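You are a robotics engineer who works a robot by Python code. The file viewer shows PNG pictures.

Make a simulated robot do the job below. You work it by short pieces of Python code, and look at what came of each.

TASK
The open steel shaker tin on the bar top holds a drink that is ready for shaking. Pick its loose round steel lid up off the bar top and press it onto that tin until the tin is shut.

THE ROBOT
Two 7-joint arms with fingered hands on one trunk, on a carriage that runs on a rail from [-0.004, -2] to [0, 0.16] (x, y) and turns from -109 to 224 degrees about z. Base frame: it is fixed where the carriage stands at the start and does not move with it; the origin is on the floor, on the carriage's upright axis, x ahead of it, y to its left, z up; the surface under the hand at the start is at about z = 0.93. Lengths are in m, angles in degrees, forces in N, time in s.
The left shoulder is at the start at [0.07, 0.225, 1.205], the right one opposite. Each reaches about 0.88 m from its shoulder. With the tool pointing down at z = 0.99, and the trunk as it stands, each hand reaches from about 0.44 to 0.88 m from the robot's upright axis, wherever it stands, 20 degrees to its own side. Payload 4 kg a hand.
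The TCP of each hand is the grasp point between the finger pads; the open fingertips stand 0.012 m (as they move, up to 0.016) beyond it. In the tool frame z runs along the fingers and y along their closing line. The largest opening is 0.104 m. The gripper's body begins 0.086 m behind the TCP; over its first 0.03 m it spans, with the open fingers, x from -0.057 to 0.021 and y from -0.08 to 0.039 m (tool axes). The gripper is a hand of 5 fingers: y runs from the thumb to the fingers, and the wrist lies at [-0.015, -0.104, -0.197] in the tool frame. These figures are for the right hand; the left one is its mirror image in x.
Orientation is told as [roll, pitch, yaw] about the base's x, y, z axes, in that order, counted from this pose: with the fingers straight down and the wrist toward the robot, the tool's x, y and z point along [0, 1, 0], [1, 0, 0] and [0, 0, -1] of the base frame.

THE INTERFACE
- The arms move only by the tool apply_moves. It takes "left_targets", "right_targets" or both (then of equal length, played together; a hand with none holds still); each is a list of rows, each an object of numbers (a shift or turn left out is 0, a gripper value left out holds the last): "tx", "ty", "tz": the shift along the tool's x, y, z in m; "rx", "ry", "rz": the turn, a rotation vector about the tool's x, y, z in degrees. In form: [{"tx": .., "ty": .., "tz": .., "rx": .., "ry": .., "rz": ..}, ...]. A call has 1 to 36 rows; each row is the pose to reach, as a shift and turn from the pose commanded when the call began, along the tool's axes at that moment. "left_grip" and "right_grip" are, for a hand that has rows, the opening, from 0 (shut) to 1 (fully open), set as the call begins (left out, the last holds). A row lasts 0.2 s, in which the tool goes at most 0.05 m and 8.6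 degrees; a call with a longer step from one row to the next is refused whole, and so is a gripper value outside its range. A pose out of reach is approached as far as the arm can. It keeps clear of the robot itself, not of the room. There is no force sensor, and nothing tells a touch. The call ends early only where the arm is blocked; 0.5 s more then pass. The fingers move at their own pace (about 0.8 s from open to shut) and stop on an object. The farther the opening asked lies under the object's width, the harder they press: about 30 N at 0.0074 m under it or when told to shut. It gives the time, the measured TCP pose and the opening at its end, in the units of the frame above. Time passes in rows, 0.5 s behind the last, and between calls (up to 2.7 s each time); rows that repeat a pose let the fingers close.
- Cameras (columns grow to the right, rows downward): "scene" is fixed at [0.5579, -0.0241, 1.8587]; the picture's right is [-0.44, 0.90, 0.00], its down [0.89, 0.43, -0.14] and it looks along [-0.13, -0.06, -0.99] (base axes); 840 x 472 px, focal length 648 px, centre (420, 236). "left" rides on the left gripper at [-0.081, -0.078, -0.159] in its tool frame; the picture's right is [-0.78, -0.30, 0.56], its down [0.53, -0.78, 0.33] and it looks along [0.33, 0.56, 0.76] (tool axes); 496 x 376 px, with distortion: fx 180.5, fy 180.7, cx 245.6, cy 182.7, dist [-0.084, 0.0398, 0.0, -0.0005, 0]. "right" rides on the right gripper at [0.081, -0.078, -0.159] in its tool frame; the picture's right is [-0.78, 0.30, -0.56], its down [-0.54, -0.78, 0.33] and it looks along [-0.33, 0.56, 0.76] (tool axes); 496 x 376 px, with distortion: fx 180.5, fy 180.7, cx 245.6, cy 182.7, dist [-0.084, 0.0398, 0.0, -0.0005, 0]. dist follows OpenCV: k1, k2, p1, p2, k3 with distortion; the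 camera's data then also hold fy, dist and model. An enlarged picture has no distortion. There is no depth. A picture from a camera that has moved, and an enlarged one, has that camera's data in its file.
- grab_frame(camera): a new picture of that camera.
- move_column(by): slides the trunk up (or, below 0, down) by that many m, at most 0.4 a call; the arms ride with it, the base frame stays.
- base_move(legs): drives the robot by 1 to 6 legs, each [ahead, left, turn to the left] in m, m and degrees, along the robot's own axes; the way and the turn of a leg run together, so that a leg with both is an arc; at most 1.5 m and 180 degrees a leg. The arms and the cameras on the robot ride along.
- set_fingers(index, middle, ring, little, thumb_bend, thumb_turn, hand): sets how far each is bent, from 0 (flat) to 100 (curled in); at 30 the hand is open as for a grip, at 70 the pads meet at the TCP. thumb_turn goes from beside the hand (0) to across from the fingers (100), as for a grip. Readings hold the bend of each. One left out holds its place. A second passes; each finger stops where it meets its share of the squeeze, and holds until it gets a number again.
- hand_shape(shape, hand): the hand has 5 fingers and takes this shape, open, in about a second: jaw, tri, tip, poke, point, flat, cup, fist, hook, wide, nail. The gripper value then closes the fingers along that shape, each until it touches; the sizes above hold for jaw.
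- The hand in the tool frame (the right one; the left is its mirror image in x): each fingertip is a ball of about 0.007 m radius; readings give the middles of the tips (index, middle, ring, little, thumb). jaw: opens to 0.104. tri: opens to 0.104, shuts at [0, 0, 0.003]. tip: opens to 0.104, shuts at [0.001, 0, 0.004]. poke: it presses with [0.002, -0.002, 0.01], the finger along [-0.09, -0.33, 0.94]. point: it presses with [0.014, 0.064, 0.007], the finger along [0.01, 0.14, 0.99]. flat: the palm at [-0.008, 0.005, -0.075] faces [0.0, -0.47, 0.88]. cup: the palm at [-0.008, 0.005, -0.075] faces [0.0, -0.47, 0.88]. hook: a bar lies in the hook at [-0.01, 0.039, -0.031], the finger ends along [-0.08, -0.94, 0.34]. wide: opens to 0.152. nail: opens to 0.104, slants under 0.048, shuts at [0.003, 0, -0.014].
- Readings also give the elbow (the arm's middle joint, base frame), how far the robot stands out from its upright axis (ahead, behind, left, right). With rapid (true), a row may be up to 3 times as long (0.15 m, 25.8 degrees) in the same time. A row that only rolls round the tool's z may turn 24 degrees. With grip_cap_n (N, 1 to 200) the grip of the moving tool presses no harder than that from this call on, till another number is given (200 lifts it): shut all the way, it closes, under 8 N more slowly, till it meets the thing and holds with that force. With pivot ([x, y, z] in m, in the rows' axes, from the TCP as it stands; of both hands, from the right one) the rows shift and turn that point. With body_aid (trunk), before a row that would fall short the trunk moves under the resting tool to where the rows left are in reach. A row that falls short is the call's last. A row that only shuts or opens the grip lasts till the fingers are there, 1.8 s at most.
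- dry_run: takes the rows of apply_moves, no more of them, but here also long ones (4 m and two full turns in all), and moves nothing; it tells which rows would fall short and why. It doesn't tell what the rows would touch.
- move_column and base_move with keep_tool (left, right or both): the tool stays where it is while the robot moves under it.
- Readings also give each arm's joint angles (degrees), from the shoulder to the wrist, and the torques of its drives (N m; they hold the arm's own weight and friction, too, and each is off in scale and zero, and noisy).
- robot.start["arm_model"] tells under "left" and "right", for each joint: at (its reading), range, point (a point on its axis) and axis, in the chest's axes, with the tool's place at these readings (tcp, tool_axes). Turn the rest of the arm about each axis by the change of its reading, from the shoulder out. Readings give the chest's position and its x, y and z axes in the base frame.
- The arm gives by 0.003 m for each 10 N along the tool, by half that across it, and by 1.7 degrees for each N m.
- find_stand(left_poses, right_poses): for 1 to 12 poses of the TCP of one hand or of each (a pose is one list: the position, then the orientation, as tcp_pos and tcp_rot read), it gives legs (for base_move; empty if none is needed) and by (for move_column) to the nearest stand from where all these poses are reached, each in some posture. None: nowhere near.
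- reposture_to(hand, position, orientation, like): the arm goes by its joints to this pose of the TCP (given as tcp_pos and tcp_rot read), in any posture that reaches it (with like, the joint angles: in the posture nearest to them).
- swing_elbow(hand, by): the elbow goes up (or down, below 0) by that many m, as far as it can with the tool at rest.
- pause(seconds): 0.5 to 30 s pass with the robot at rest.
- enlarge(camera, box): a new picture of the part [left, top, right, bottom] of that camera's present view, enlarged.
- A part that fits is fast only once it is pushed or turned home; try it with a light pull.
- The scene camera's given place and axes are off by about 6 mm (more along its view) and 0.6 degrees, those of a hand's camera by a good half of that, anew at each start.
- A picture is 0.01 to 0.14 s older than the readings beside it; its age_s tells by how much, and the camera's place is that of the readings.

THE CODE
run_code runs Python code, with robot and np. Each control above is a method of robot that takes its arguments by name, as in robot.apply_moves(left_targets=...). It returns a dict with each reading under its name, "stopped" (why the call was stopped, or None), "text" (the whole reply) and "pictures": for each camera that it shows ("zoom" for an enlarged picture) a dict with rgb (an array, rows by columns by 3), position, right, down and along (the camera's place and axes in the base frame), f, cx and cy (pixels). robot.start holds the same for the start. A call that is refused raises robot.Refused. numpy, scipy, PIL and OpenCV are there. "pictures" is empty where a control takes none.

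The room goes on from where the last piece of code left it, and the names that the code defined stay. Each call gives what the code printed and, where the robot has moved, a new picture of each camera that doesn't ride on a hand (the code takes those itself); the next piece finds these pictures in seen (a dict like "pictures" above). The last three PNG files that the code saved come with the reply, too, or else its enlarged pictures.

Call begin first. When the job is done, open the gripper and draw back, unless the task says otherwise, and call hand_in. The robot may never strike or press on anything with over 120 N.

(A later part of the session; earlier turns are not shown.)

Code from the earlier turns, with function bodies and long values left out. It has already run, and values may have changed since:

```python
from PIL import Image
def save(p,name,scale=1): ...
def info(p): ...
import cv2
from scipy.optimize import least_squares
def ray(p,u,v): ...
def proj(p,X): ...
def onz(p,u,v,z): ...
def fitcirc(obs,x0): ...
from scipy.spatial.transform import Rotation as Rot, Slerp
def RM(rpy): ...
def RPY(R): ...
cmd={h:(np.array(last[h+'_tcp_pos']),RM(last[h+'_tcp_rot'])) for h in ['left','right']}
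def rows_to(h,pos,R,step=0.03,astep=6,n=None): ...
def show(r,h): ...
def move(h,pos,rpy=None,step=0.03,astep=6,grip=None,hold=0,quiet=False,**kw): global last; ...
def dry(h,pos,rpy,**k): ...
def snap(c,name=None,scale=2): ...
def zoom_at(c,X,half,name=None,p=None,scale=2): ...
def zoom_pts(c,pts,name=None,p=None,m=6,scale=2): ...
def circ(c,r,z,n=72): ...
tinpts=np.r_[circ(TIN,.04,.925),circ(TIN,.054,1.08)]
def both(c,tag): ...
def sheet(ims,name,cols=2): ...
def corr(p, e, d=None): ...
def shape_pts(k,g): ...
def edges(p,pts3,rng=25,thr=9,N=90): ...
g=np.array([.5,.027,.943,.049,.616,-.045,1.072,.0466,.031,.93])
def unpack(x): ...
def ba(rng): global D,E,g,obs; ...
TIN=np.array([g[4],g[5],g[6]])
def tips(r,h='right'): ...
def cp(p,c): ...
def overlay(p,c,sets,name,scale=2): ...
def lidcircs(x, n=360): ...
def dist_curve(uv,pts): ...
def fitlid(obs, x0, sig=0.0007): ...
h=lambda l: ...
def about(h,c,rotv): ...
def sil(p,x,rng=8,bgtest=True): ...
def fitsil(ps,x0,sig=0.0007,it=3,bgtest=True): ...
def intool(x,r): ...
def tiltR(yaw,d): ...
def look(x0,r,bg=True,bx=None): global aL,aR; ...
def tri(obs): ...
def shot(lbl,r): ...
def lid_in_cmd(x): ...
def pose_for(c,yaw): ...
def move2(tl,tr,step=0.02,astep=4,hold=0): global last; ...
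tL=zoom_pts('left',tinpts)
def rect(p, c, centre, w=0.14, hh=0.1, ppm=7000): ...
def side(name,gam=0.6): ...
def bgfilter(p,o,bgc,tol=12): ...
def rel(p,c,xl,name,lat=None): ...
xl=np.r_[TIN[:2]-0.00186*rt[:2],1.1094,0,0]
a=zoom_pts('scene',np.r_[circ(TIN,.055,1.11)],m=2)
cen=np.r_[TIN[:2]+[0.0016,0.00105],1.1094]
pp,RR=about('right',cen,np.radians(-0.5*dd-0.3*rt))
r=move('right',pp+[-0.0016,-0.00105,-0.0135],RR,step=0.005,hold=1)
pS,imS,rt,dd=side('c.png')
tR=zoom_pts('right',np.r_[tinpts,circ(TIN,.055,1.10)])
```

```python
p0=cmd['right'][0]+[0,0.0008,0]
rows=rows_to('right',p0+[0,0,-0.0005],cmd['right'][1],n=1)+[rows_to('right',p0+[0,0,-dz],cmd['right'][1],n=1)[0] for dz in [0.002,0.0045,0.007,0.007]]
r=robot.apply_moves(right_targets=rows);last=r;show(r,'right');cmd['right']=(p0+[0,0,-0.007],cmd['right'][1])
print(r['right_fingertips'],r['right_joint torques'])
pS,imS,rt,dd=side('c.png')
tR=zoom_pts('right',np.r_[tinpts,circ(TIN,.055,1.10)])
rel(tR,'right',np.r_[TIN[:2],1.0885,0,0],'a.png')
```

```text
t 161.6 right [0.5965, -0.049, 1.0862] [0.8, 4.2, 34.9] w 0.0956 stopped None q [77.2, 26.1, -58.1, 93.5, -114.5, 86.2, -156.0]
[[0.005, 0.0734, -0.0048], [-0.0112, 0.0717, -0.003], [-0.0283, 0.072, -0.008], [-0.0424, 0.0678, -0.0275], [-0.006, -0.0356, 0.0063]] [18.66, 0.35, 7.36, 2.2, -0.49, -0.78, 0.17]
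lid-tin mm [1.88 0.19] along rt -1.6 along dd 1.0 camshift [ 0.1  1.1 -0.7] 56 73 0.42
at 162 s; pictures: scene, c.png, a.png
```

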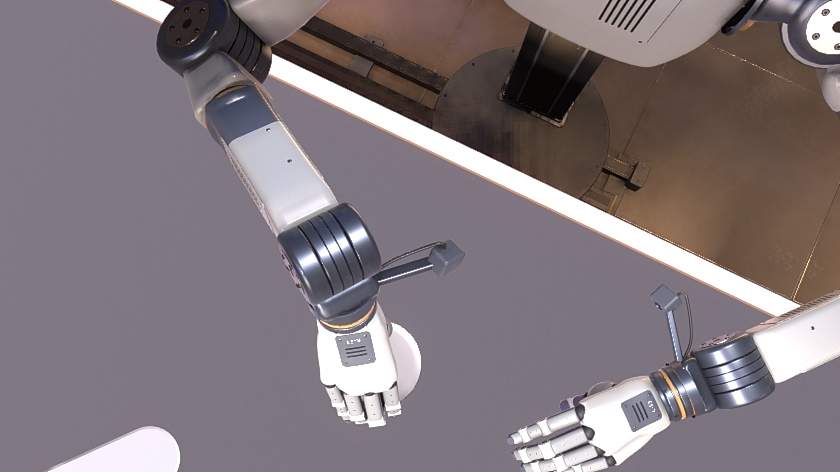

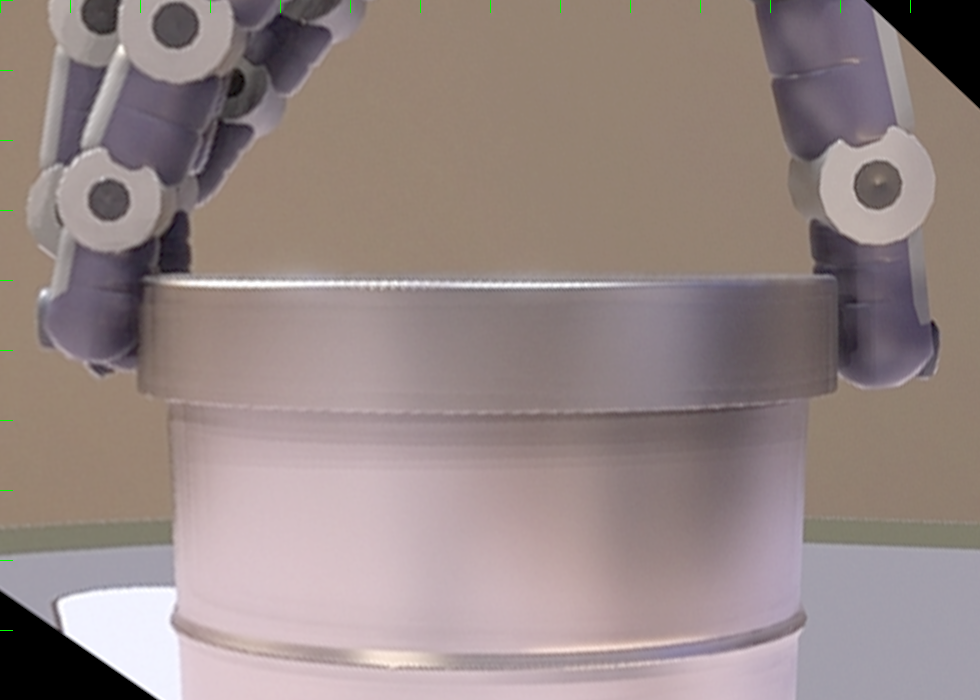

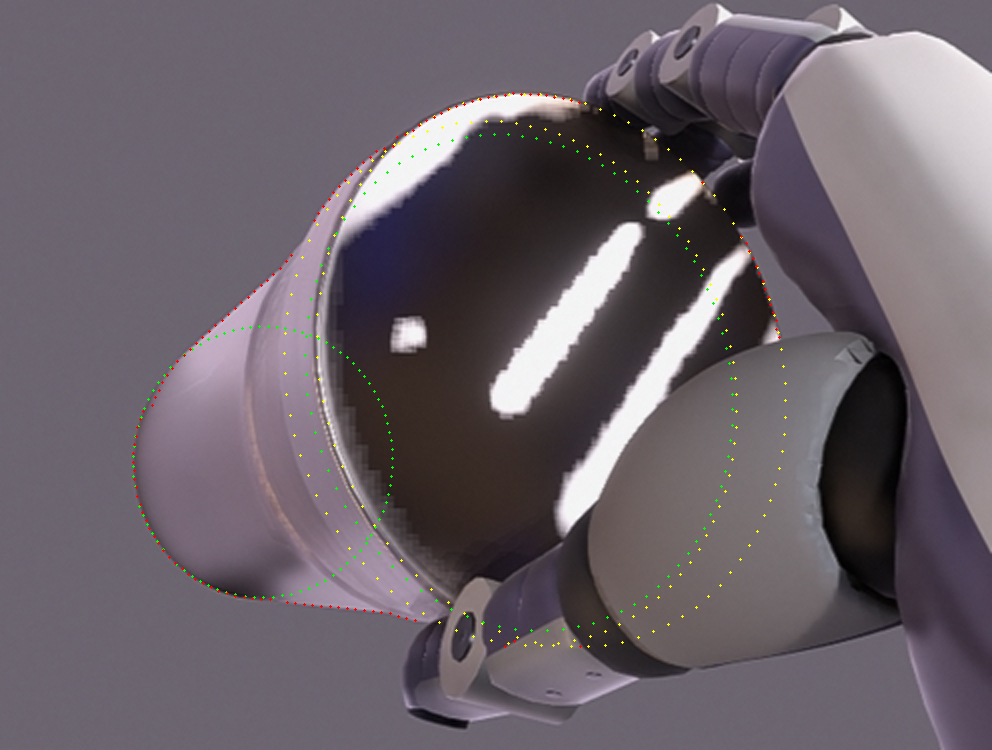

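```python
ims=[]
for k in range(2):
    r=move('right',cmd['right'][0]+[0,0,-0.003],step=0.0015,hold=0);print(r['right_fingertips'],r['right_joint torques'])
    pS,imS,rt,dd=side('ab'[k]+'.png')
```

```text
t 162.3 right [0.5958, -0.0495, 1.084] [0.8, 4.2, 34.9] w 0.0956 stopped None q [76.9, 26.2, -58.2, 93.5, -114.7, 86.0, -155.9]
[[0.005, 0.0734, -0.0048], [-0.0112, 0.0717, -0.003], [-0.0283, 0.072, -0.008], [-0.0424, 0.0678, -0.0275], [-0.006, -0.0356, 0.0063]] [18.25, 0.42, 6.86, 2.23, -0.55, -0.74, 0.08]
t 163.1 right [0.5954, -0.0501, 1.0799] [0.8, 4.2, 34.9] w 0.0956 stopped None q [76.5, 26.5, -58.4, 93.7, -114.9, 85.6, -156.0]
[[0.005, 0.0734, -0.0048], [-0.0112, 0.0717, -0.003], [-0.0283, 0.072, -0.008], [-0.0424, 0.0678, -0.0275], [-0.006, -0.0356, 0.0063]] [18.31, -0.22, 7.12, 1.87, -0.5, -0.73, 0.02]
at 163 s; pictures: scene, a.png, b.png
```

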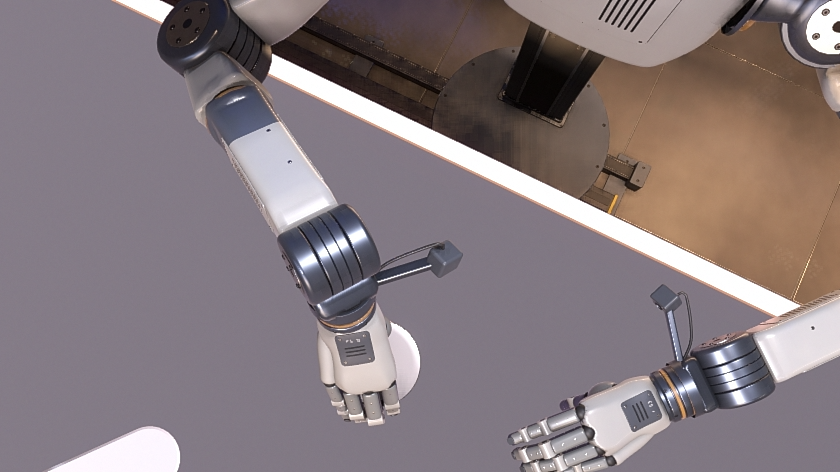

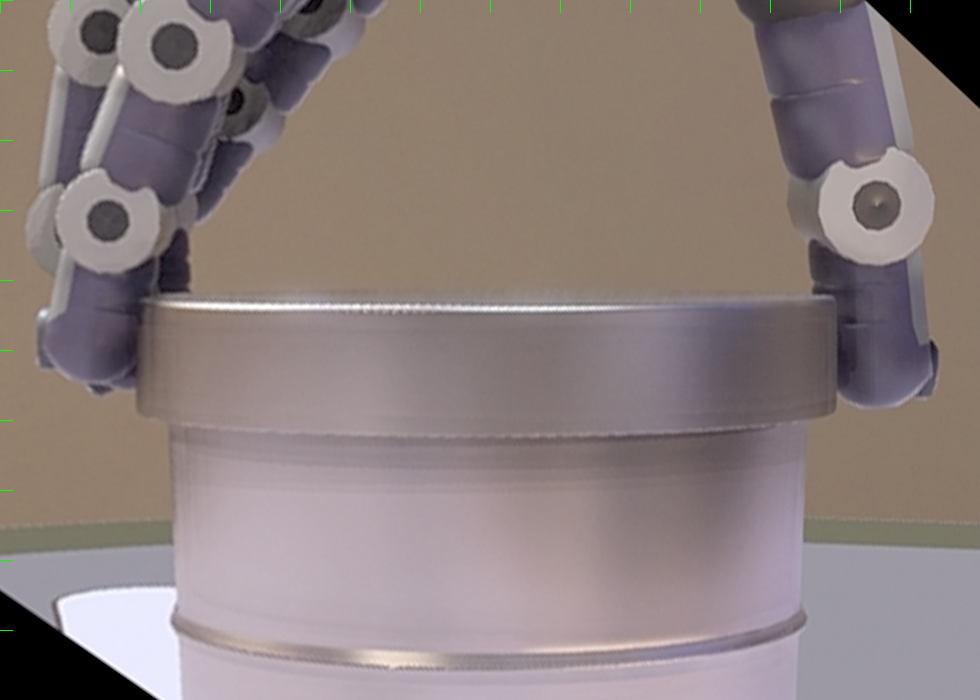

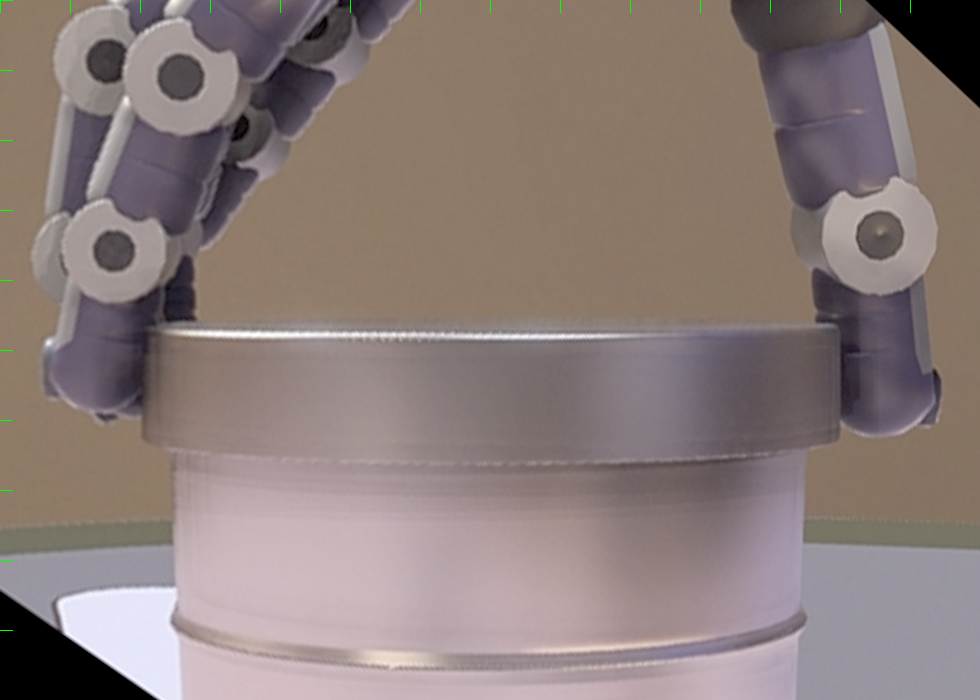

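```python
for k in range(2):
    r=move('right',cmd['right'][0]+[0,0,-0.002],step=0.001,hold=0);print(r['right_fingertips'],r['right_joint torques'])
    pS,imS,rt,dd=side('ab'[k]+'.png')
```

```text
t 164.1 right [0.5957, -0.0497, 1.0784] [0.8, 4.2, 34.9] w 0.0956 stopped None q [76.4, 26.3, -58.5, 93.9, -115.1, 85.5, -155.8]
[[0.005, 0.0734, -0.0048], [-0.0112, 0.0717, -0.003], [-0.0283, 0.072, -0.008], [-0.0424, 0.0678, -0.0275], [-0.006, -0.0356, 0.0063]] [18.33, -0.66, 7.06, 2.6, -0.35, -0.79, 0.13]
t 165.2 right [0.5964, -0.0488, 1.0773] [0.8, 4.1, 35.0] w 0.0957 stopped None q [76.2, 26.5, -58.6, 93.9, -115.1, 85.2, -155.9]
[[0.005, 0.0734, -0.0048], [-0.0112, 0.0717, -0.003], [-0.0283, 0.072, -0.008], [-0.0424, 0.0678, -0.0275], [-0.006, -0.0356, 0.0063]] [17.06, 0.23, 6.31, 1.92, -0.5, -0.44, 0.12]
at 165 s; pictures: scene, a.png, b.png
```

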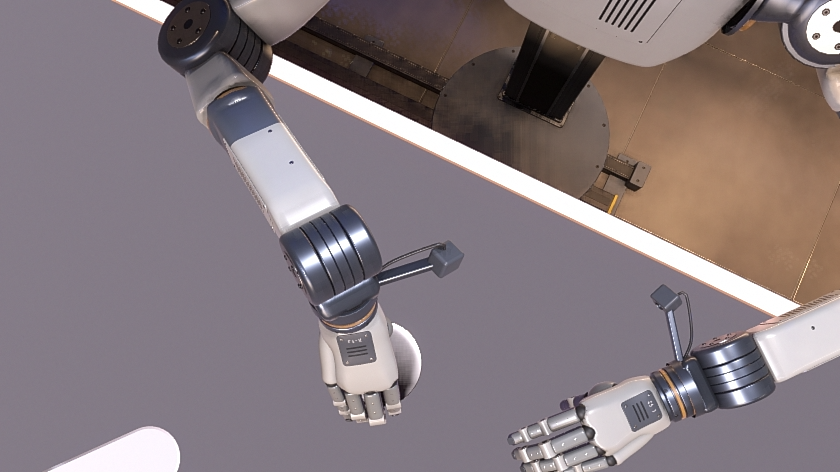

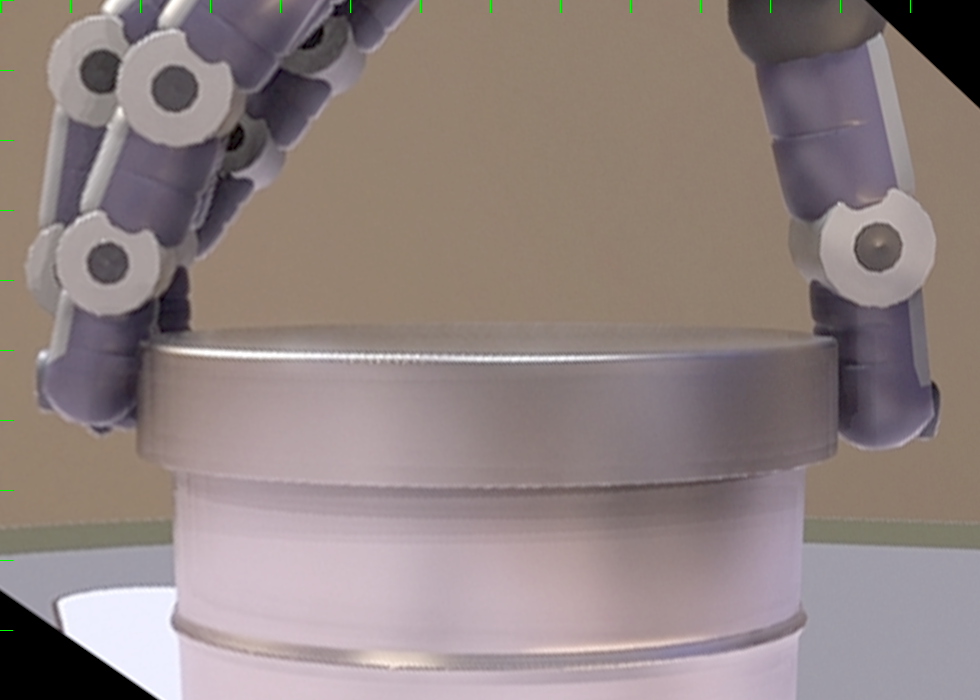

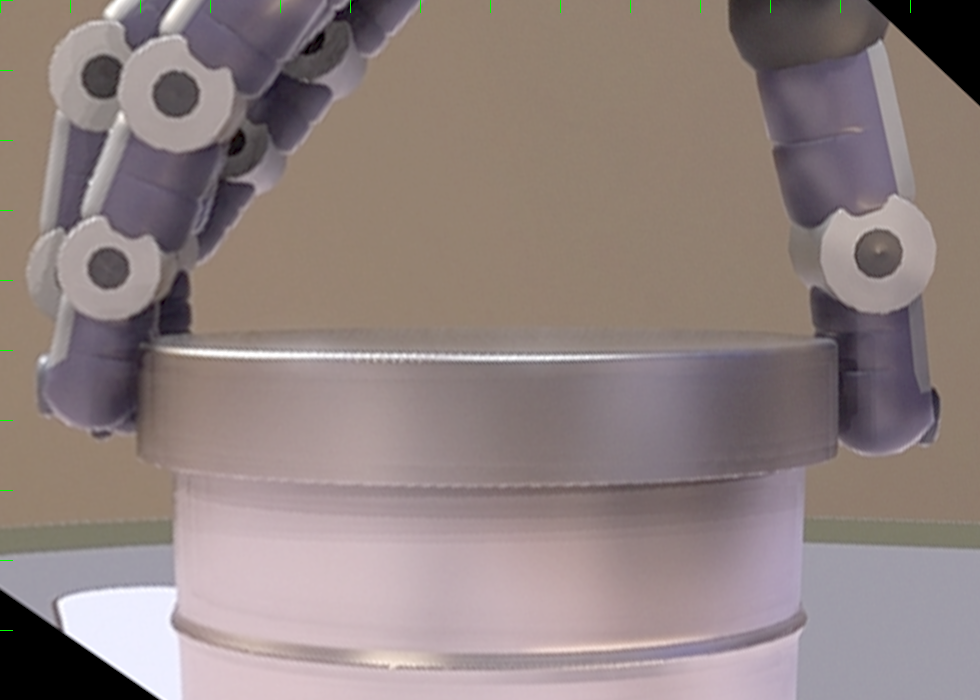

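```python
r=move('right',cmd['right'][0]+[0,0,0.0008],hold=0)
r=robot.hand_shape(shape='wide',hand='right');print(r['right_fingertips'])
pS,imS,rt,dd=side('a.png')
r=move('right',cmd['right'][0]+[0,0,0.06],step=0.012,grip_cap_n=200)
pS,imS0,rt,dd=side('b.png')
tR=zoom_pts('right',np.r_[tinpts,circ(TIN,.055,1.10)])
rel(tR,'right',np.r_[TIN[:2],1.0794,0,0],'c.png')
```

```text
t 165.7 right [0.5963, -0.0488, 1.0774] [0.9, 4.1, 35.0] w 0.0957 stopped None q [76.3, 26.5, -58.6, 93.9, -115.1, 85.3, -155.9]
[[0.0053, 0.0812, -0.0139], [-0.0107, 0.0815, -0.0105], [-0.0277, 0.0804, -0.0135], [-0.0456, 0.0758, -0.035], [-0.0022, -0.0686, -0.0028]]
t 168.3 right [0.5958, -0.0502, 1.1374] [0.9, 4.1, 35.0] w 0.1517 stopped None q [82.9, 24.7, -56.7, 90.7, -110.8, 90.1, -156.3]
lid-tin mm [0.18 0.57] along rt -0.49 along dd -0.34 camshift [ 1.3  0.8 -0.4] 95 56 0.4
at 168 s; pictures: scene, a.png, b.png, c.png
```

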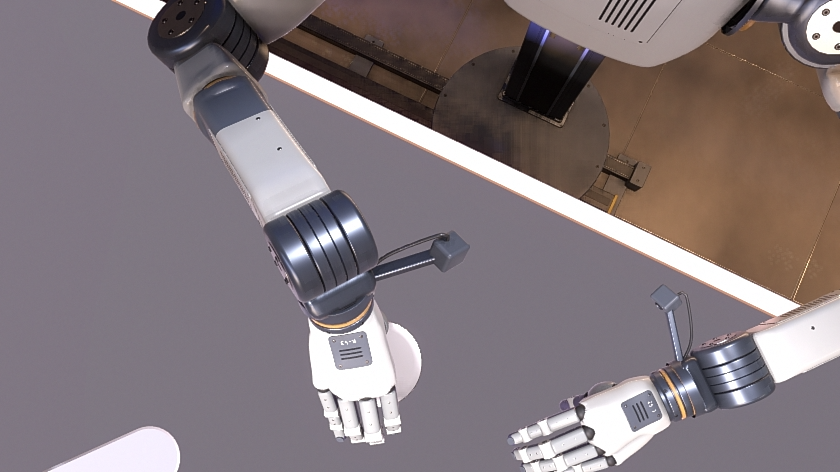

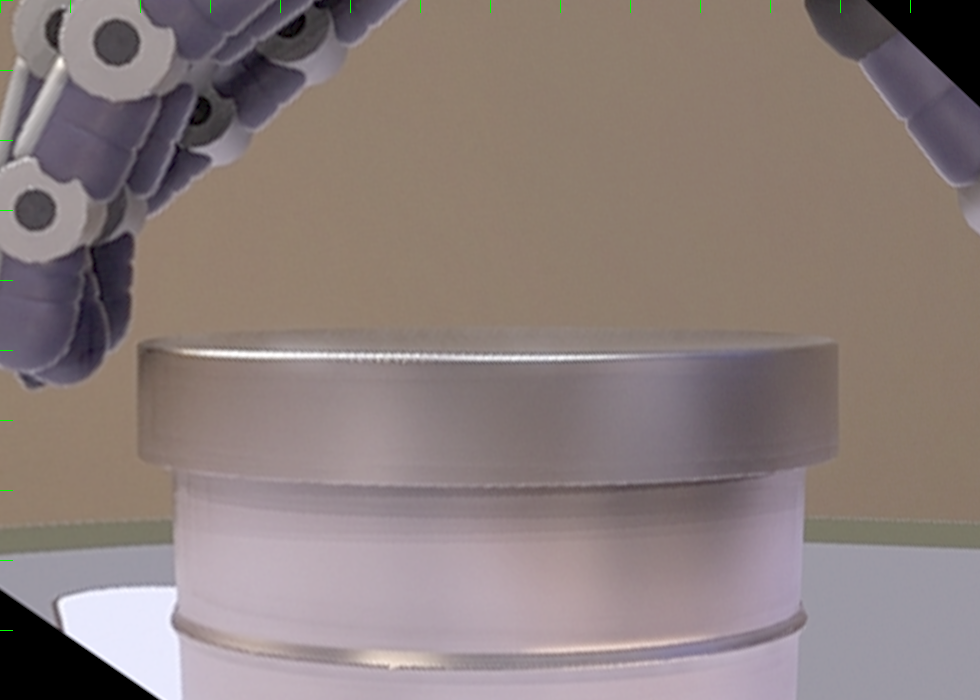

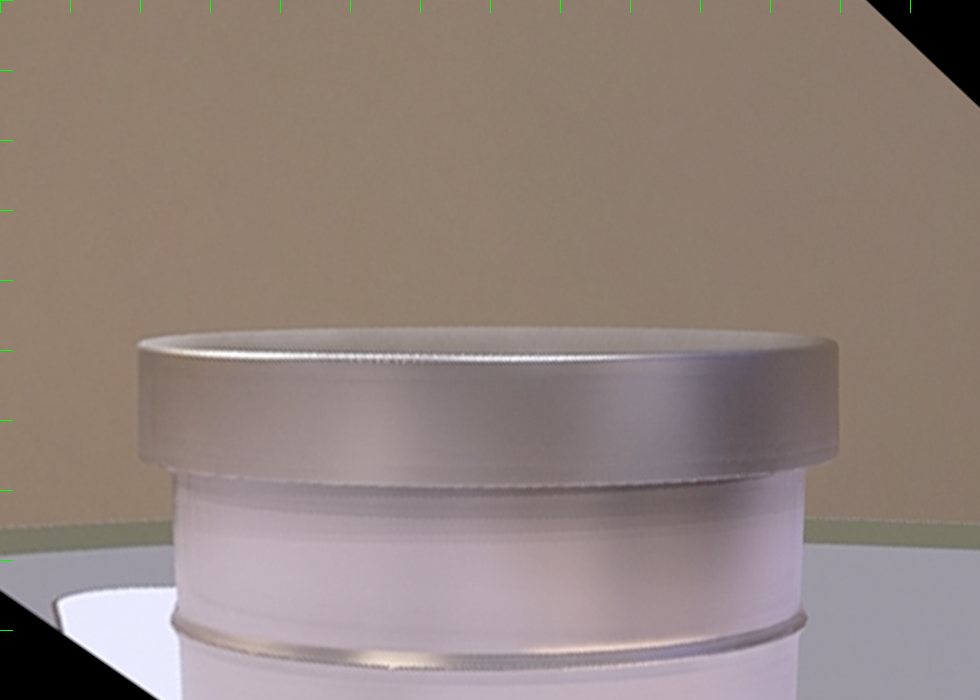

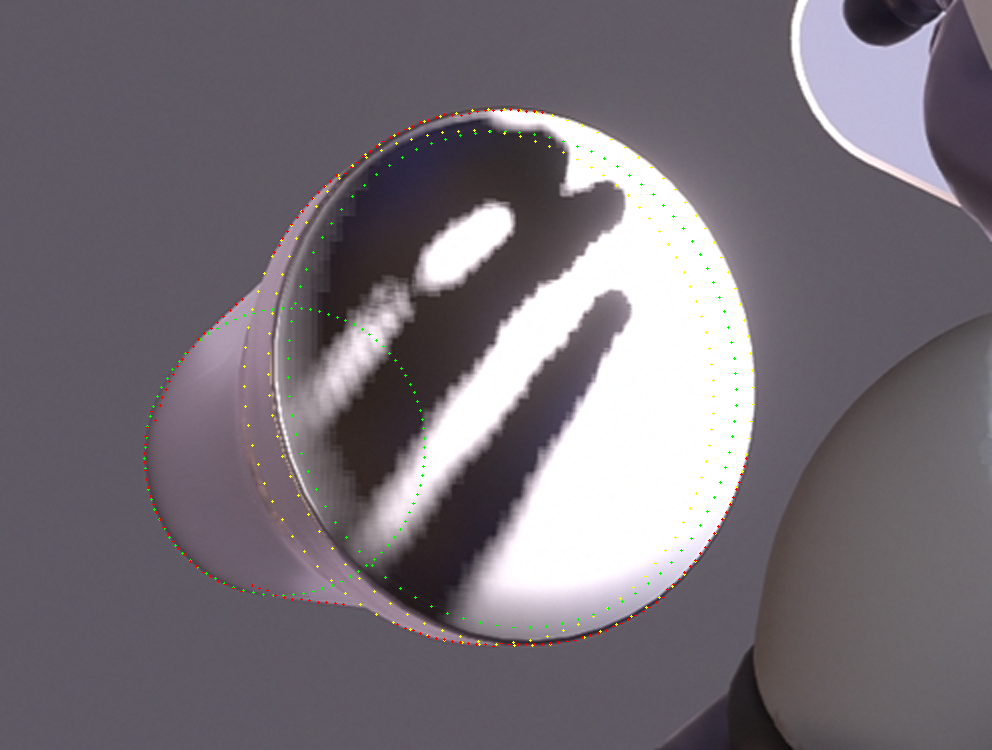

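```python
r=robot.hand_shape(shape='fist',hand='right');r=robot.pause(seconds=1.5);print(r['right_fingertips'],r['right_bend'])
u35=np.array([np.cos(np.radians(35)),np.sin(np.radians(35)),0])
Rp=RM([0,0,35])
r=move('right',np.r_[TIN[:2],1.10]-Rp@np.array([-0.008,0.02,0]),Rp,step=0.012,astep=2,hold=1);print(r['right_fingertips'],r['right_joint torques'])
def side2(name,cz=1.10,w=0.14,hh=0.10,ppm=7000):
    c=np.array([TIN[0],TIN[1],cz])
    p=zoom_pts('left',np.r_[circ(TIN,w/2-.005,cz-hh/2),circ(TIN,w/2-.005,cz+hh/2)],m=1)
    im,rt,d=rect(p,'left',c,w,hh,ppm);im=(255*(im/255.)**0.6).astype(np.uint8)
    if name: Image.fromarray(im).save(name)
    return im
side2('a.png',1.11)
a=zoom_pts('right',np.r_[circ(TIN,.06,1.06),circ(TIN,.06,1.13)]);overlay(a,'right',[(tips(r),(255,0,0)),(np.array([[TIN[0],TIN[1],1.0813]]),(0,255,0))],'b.png')
```

```text
[[0.0061, -0.0054, -0.0584], [-0.0102, -0.0069, -0.0575], [-0.0251, -0.0105, -0.0626], [-0.0366, -0.0099, -0.0676], [0.0198, 0.0185, -0.0197]] [100.0, 100.0, 100.0, 100.0, 86.0, 84.0]
t 172.5 right [0.5921, -0.0486, 1.098] [0.2, 0.1, 35.1] w 0.0958 stopped None q [77.1, 27.7, -57.2, 97.5, -116.1, 84.5, -154.2]
[[0.0061, -0.0054, -0.0584], [-0.0102, -0.0069, -0.0575], [-0.0251, -0.0105, -0.0626], [-0.0366, -0.0099, -0.0676], [0.0198, 0.0185, -0.0197]] [17.66, 0.37, 6.92, 2.0, -0.46, -0.7, 0.09]
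at 173 s; pictures: scene, a.png, b.png
```

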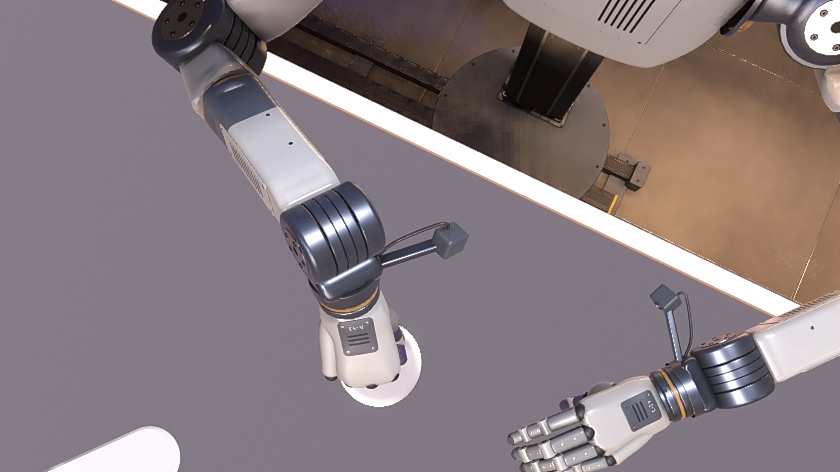

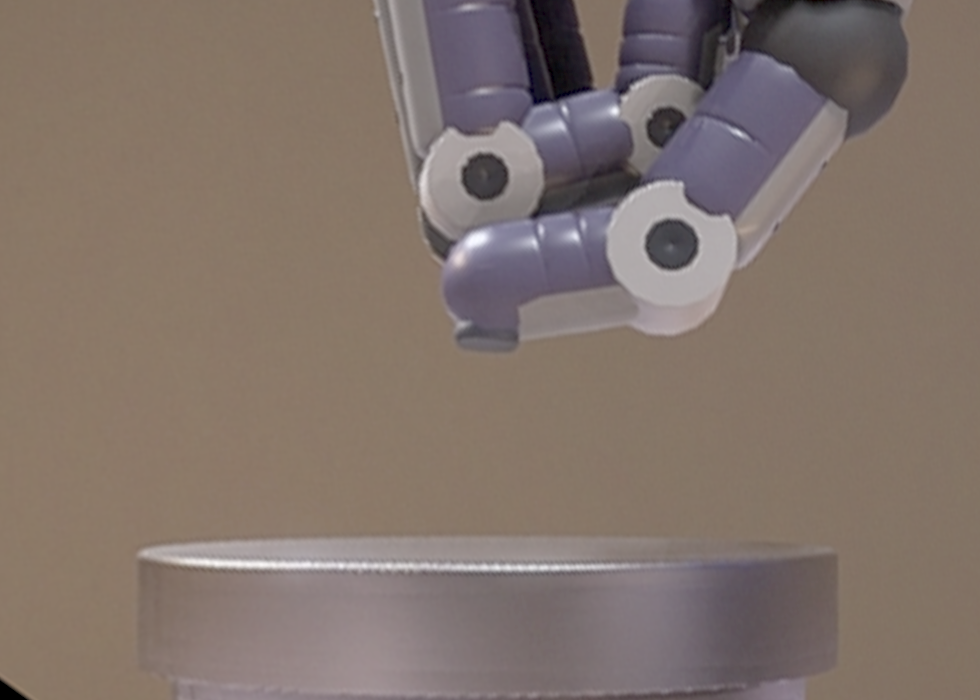

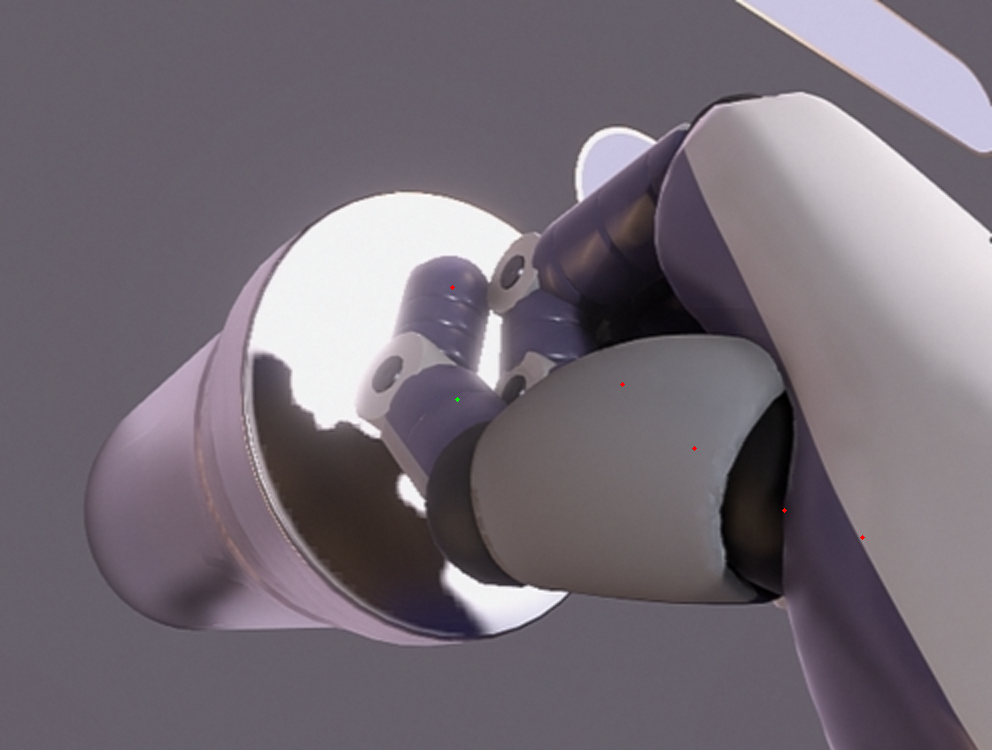

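```python
r=move('right',cmd['right'][0]+[0,0,0.035],step=0.012)
r=robot.set_fingers(thumb_bend=10,thumb_turn=20,hand='right');r=robot.pause(seconds=2);print(r['right_fingertips'],r['right_bend'])
side2('a.png',1.15,0.196,0.14,5000)
save(snap('right'),'b.png',2)
```

```text
t 173.5 right [0.5909, -0.0487, 1.1361] [0.1, 0.1, 35.1] w 0.0958 stopped None q [81.1, 26.7, -56.0, 95.8, -113.4, 87.4, -154.4]
[[0.0061, -0.0054, -0.0584], [-0.0102, -0.0069, -0.0575], [-0.0251, -0.0105, -0.0626], [-0.0366, -0.0099, -0.0676], [0.0988, -0.0563, -0.0623]] [100.0, 100.0, 100.0, 100.0, 4.0, 20.0]
at 177 s; pictures: scene, a.png, b.png
```

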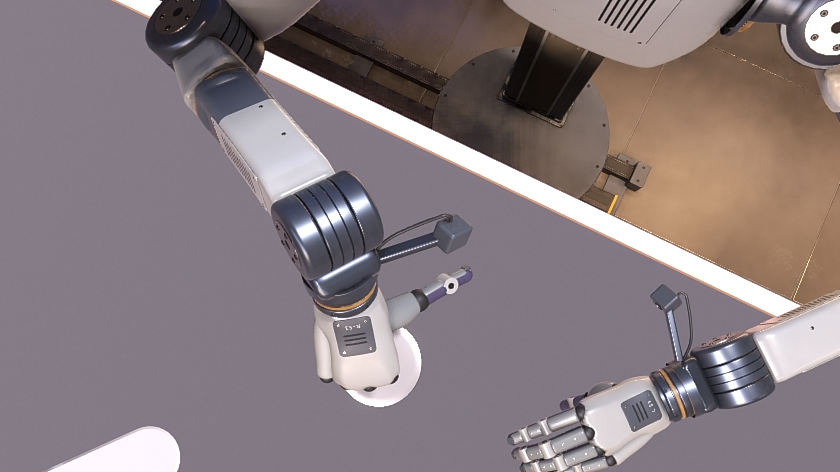

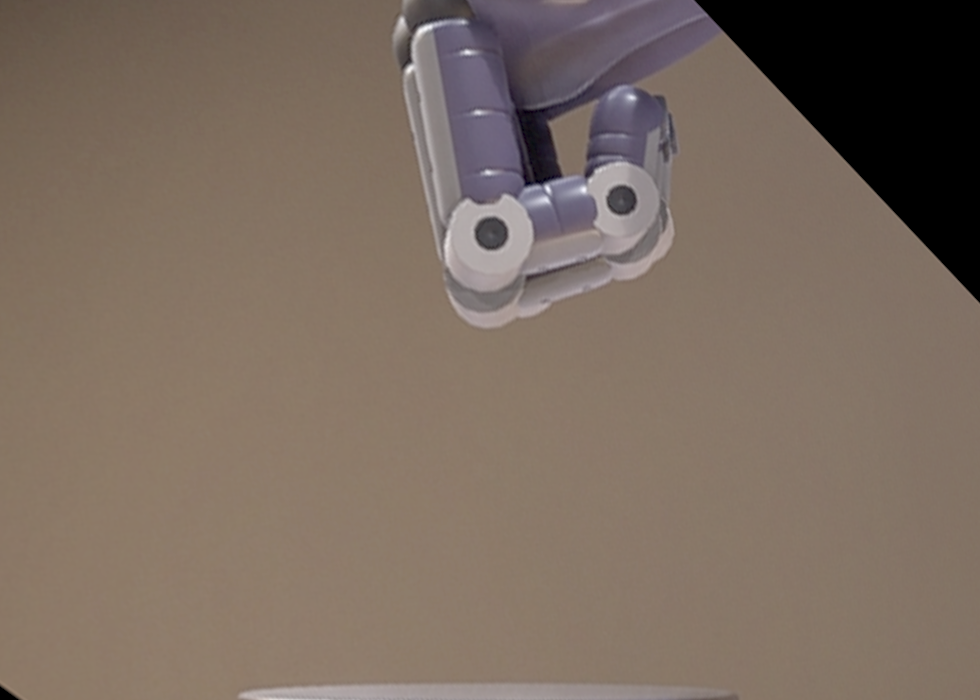

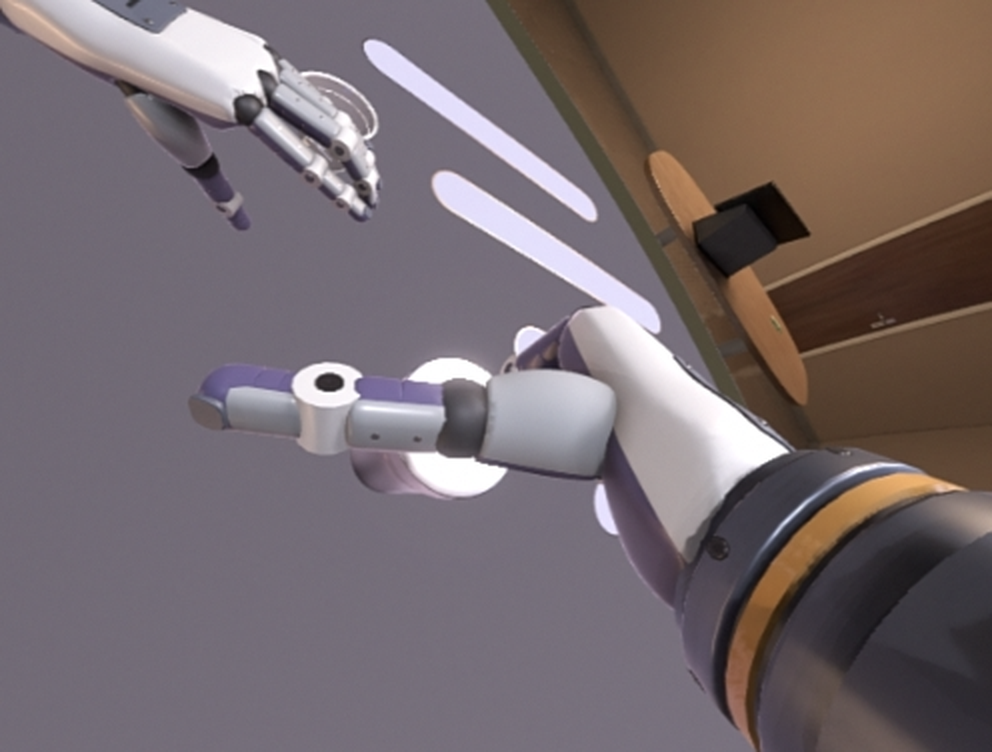

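```python
px=cmd['right'][0].copy()
r=move('right',np.r_[px[:2],1.068],step=0.012,hold=1);tq0=np.array(r['right_joint torques']);print(tq0)
ims=[side2(None,1.085,0.14,0.07)]
def press(z):
    r=move('right',np.r_[px[:2],z],step=0.0015,hold=1,quiet=True)
    print('cmd',z,'tcp',r['right_tcp_pos'],r['right_tcp_rot'],'give N',round((r['right_tcp_pos'][2]-z)/0.0003),'dtq',np.round(np.array(r['right_joint torques'])-tq0,1),r['right_fingertips'][1])
    return r
for z in [1.063,1.060,1.057]:
    r=press(z);ims.append(side2(None,1.085,0.14,0.07))
Image.fromarray(np.vstack(ims[:2])).save('a.png');Image.fromarray(np.vstack(ims[2:])).save('b.png')
```

```text
t 178.6 right [0.5926, -0.0484, 1.0675] [0.1, 0.1, 35.1] w 0.0911 stopped None q [73.8, 28.5, -58.4, 98.7, -118.5, 81.8, -154.0]
[17.6   0.13  7.3   2.5  -0.35 -0.57  0.12]
cmd 1.063 tcp [0.5914, -0.0494, 1.0638] [0.1, 0.1, 35.1] give N 3 dtq [-0.2  0.4 -0.3 -0.4 -0.  -0.2 -0. ] [-0.0102, -0.0069, -0.0575]
cmd 1.06 tcp [0.592, -0.0479, 1.0611] [0.1, 0.1, 35.1] give N 4 dtq [-0.7  0.3 -0.7 -0.4 -0.1 -0.  -0. ] [-0.0102, -0.0069, -0.0575]
cmd 1.057 tcp [0.5922, -0.0477, 1.0606] [0.0, -0.3, 35.1] give N 12 dtq [-2.7  0.5 -2.  -0.3  0.3  0.5 -0. ] [-0.0102, -0.0069, -0.0575]
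at 181 s; pictures: scene, a.png, b.png
```

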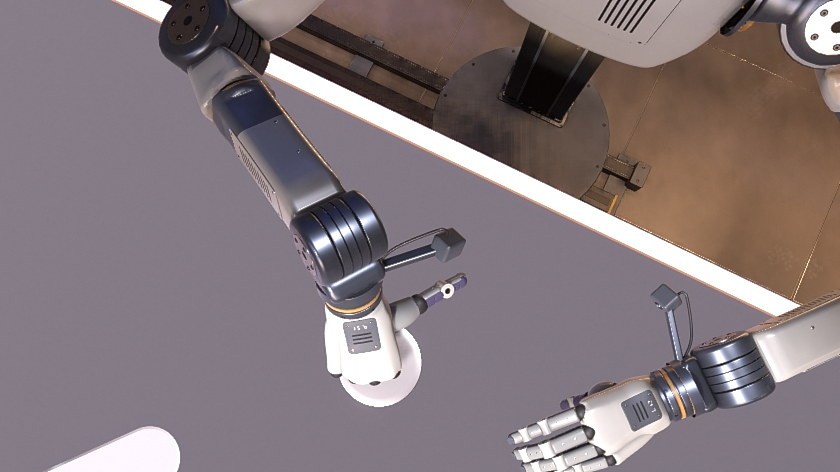

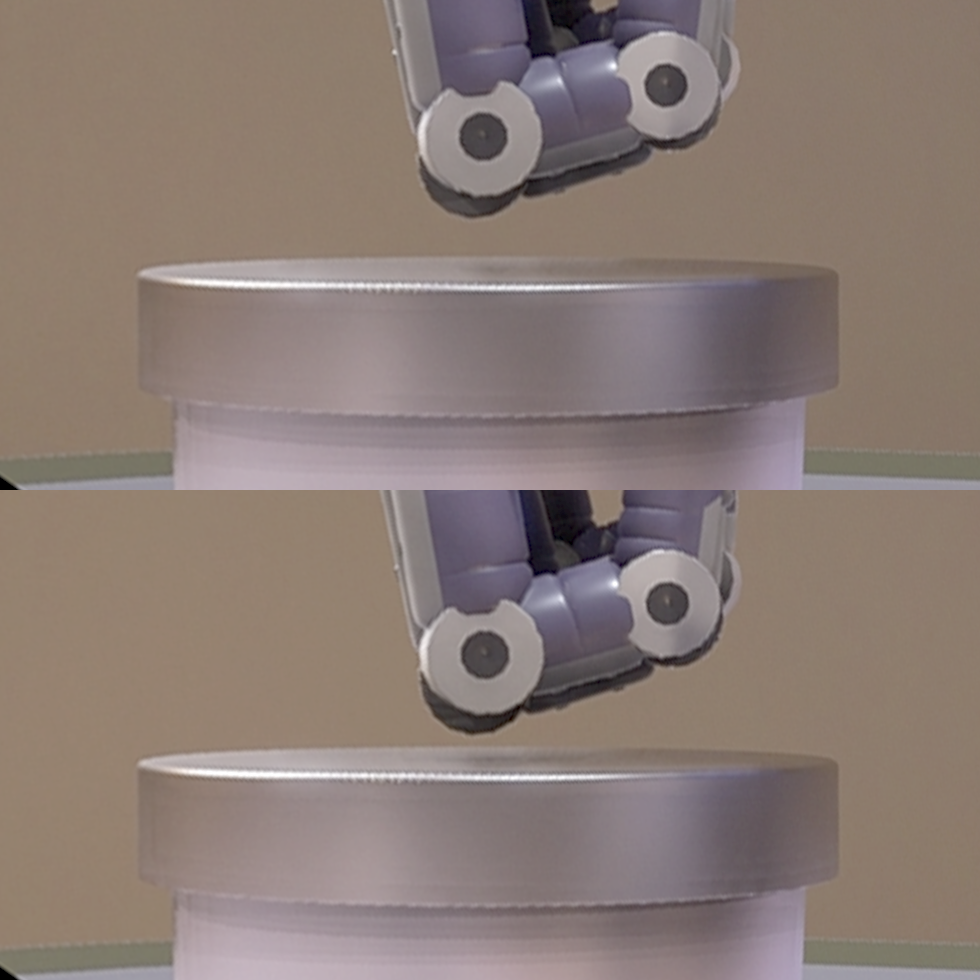

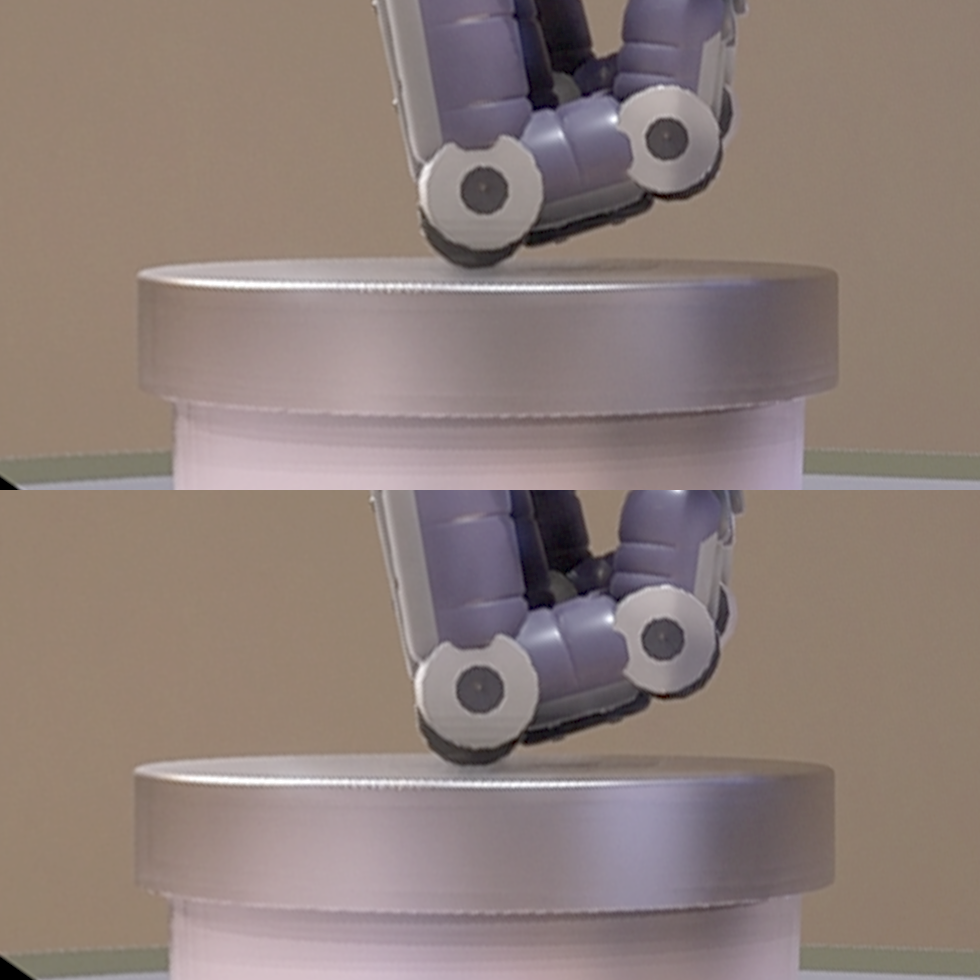

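```python
ims=[]
for z in [1.054,1.051]:
    px[:2]-=0.0003*u35[:2]
    r=press(z);ims.append(side2(None,1.07,0.14,0.07))
Image.fromarray(np.vstack(ims)).save('a.png')
tL=zoom_pts('left',tinpts);overlay(tL,'left',[(shape_pts('tin',g)[::2],(0,255,0))],'b.png')
```

```text
cmd 1.054 tcp [0.5936, -0.0479, 1.0605] [-0.1, -0.7, 34.9] give N 22 dtq [-5.5 -0.2 -4.3 -1.2  0.6  1.  -0. ] [-0.0102, -0.0069, -0.0575]
cmd 1.051 tcp [0.5938, -0.048, 1.0602] [-0.2, -1.0, 35.2] give N 31 dtq [-7.5  1.6 -6.1 -1.7  0.6  1.7 -0. ] [-0.0102, -0.0069, -0.0588]
at 183 s; pictures: scene, a.png, b.png
```

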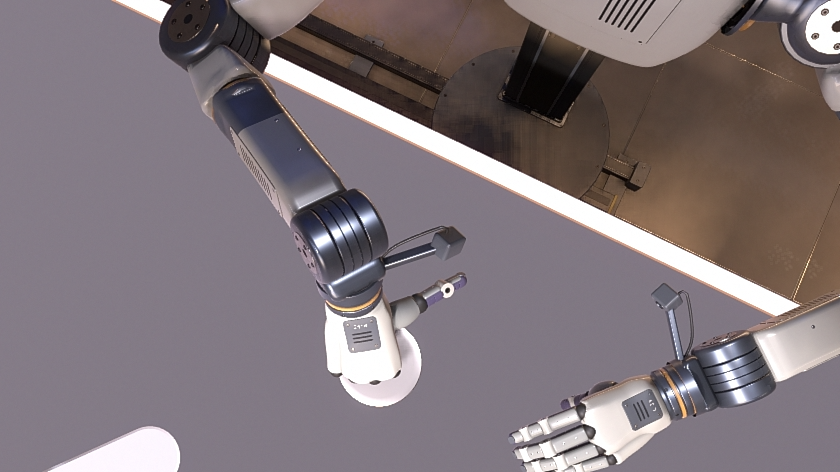

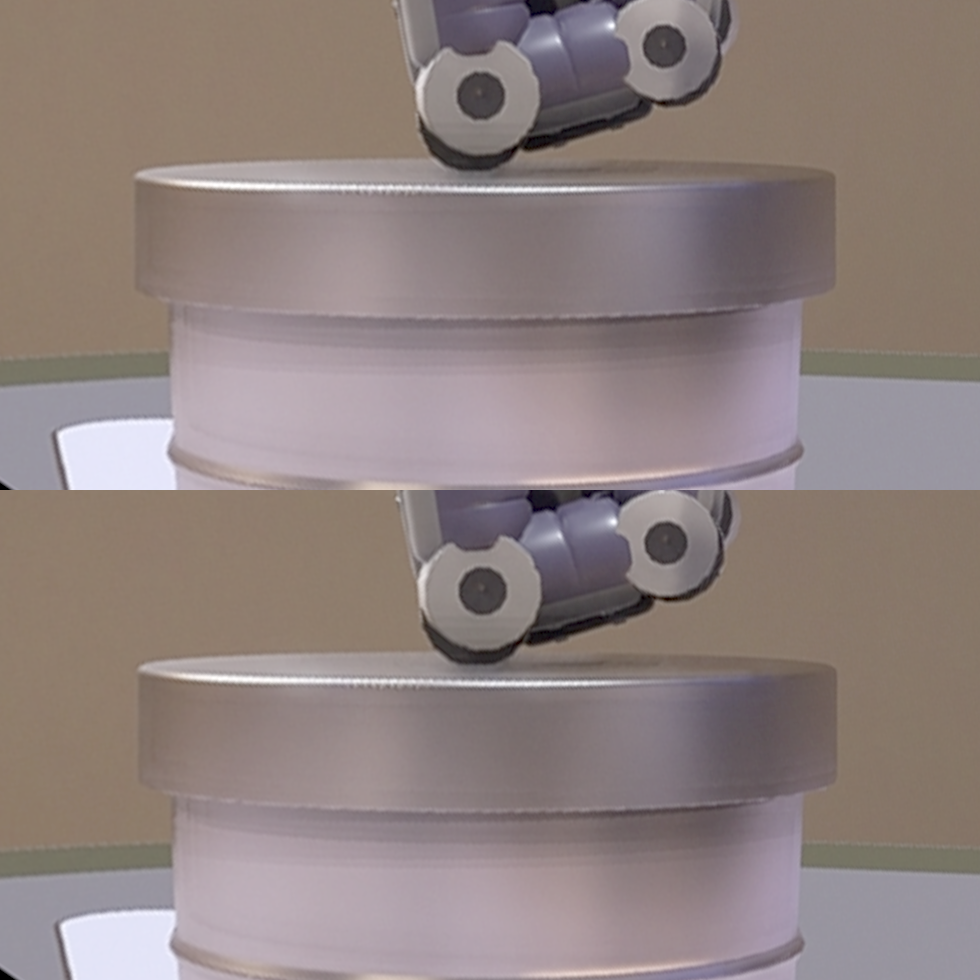

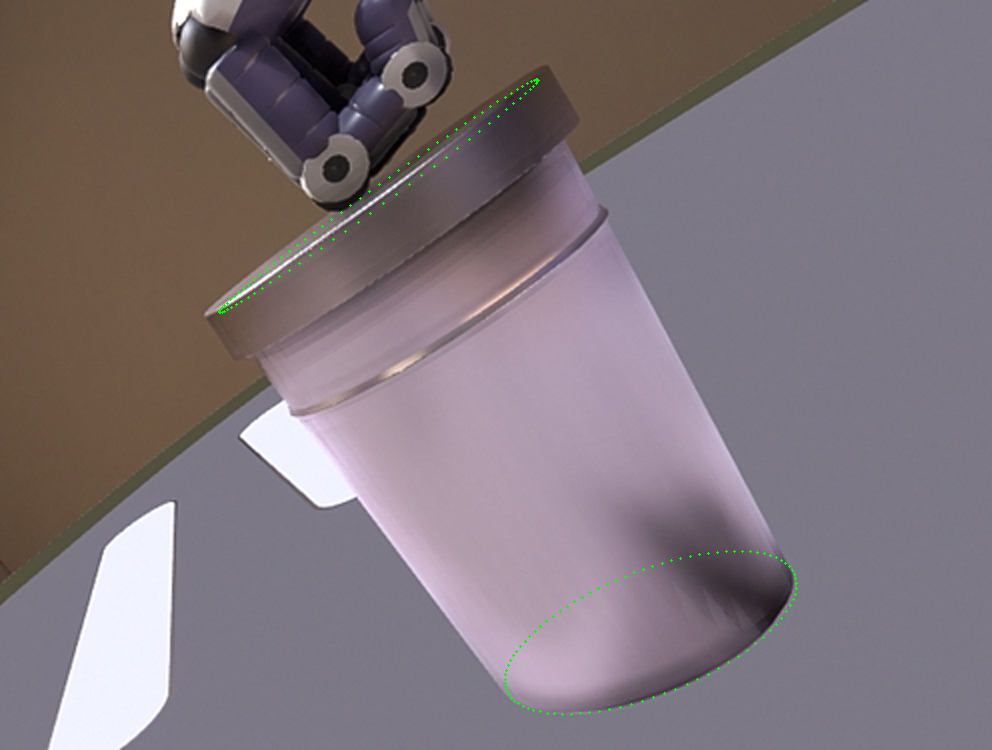

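```python
am=robot.start['arm_model']['right']
def fk(q):
    T=np.eye(4);ax=[];pt=[]
    for a,p,q0,qi in zip(am['axis'],am['point'],am['at'],q):
        a=np.array(a)/np.linalg.norm(a);p=np.array(p)
        ax.append(T[:3,:3]@a);pt.append(T[:3,:3]@p+T[:3,3])
        M=np.eye(4);M[:3,:3]=Rot.from_rotvec(a*np.radians(qi-q0)).as_matrix();M[:3,3]=p-M[:3,:3]@p;T=T@M
    return np.array(ax),np.array(pt),T[:3,:3]@am['tcp']+T[:3,3]
def force(r,c,t0):
    ax,pt,tcp=fk(r['right_joint angles']);c=np.array(c)-r['chest position']
    J=np.cross(ax,c-pt);d=np.array(r['right_joint torques'])-t0
    w=1/np.array([1,1,.7,.7,.2,.2,.2])
    F=np.linalg.lstsq(J*w[:,None],-d*w,rcond=None)[0]
    return np.round(F,1),np.round(-d/J[:,2],0),np.round(J[:,2],3)
print(force(r,[TIN[0],TIN[1],1.081],tq0),r['chest position'],fk(r['right_joint angles'])[2]+r['chest position'])
ims=[]
for z in [1.048,1.045]:
    px[:2]-=0.0003*u35[:2]
    r=press(z);print(force(r,[TIN[0],TIN[1],1.081],tq0)[:2]);ims.append(side2(None,1.065,0.14,0.07))
Image.fromarray(np.vstack(ims)).save('a.png')
```

```text
(array([-0.3,  0.5, 14.2]), array([14., 29., 15., 15., 12., 14., 11.]), array([ 0.544, -0.054,  0.416,  0.118, -0.05 , -0.116,  0.004])) [-0.0023, 0.0009, 1.2084] [ 0.59141363 -0.04650554  1.05813143]
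cmd 1.048 tcp [0.5934, -0.0482, 1.0601] [-0.2, -1.4, 35.1] give N 40 dtq [-9.6  1.1 -7.5 -1.9  1.1  2.1 -0.1] [-0.0104, -0.0067, -0.0574]
(array([ 1.1,  0.1, 17.6]), array([18., 20., 18., 16., 22., 18., 32.]))
cmd 1.045 tcp [0.5935, -0.048, 1.06] [-0.5, -1.6, 35.0] give N 50 dtq [-11.4   0.4  -8.7  -1.4   1.5   2.5  -0. ] [-0.0104, -0.0067, -0.0574]
(array([ 2.6, -0.3, 20.1]), array([21.,  8., 21., 12., 29., 21.,  6.]))
at 185 s; pictures: scene, a.png
```

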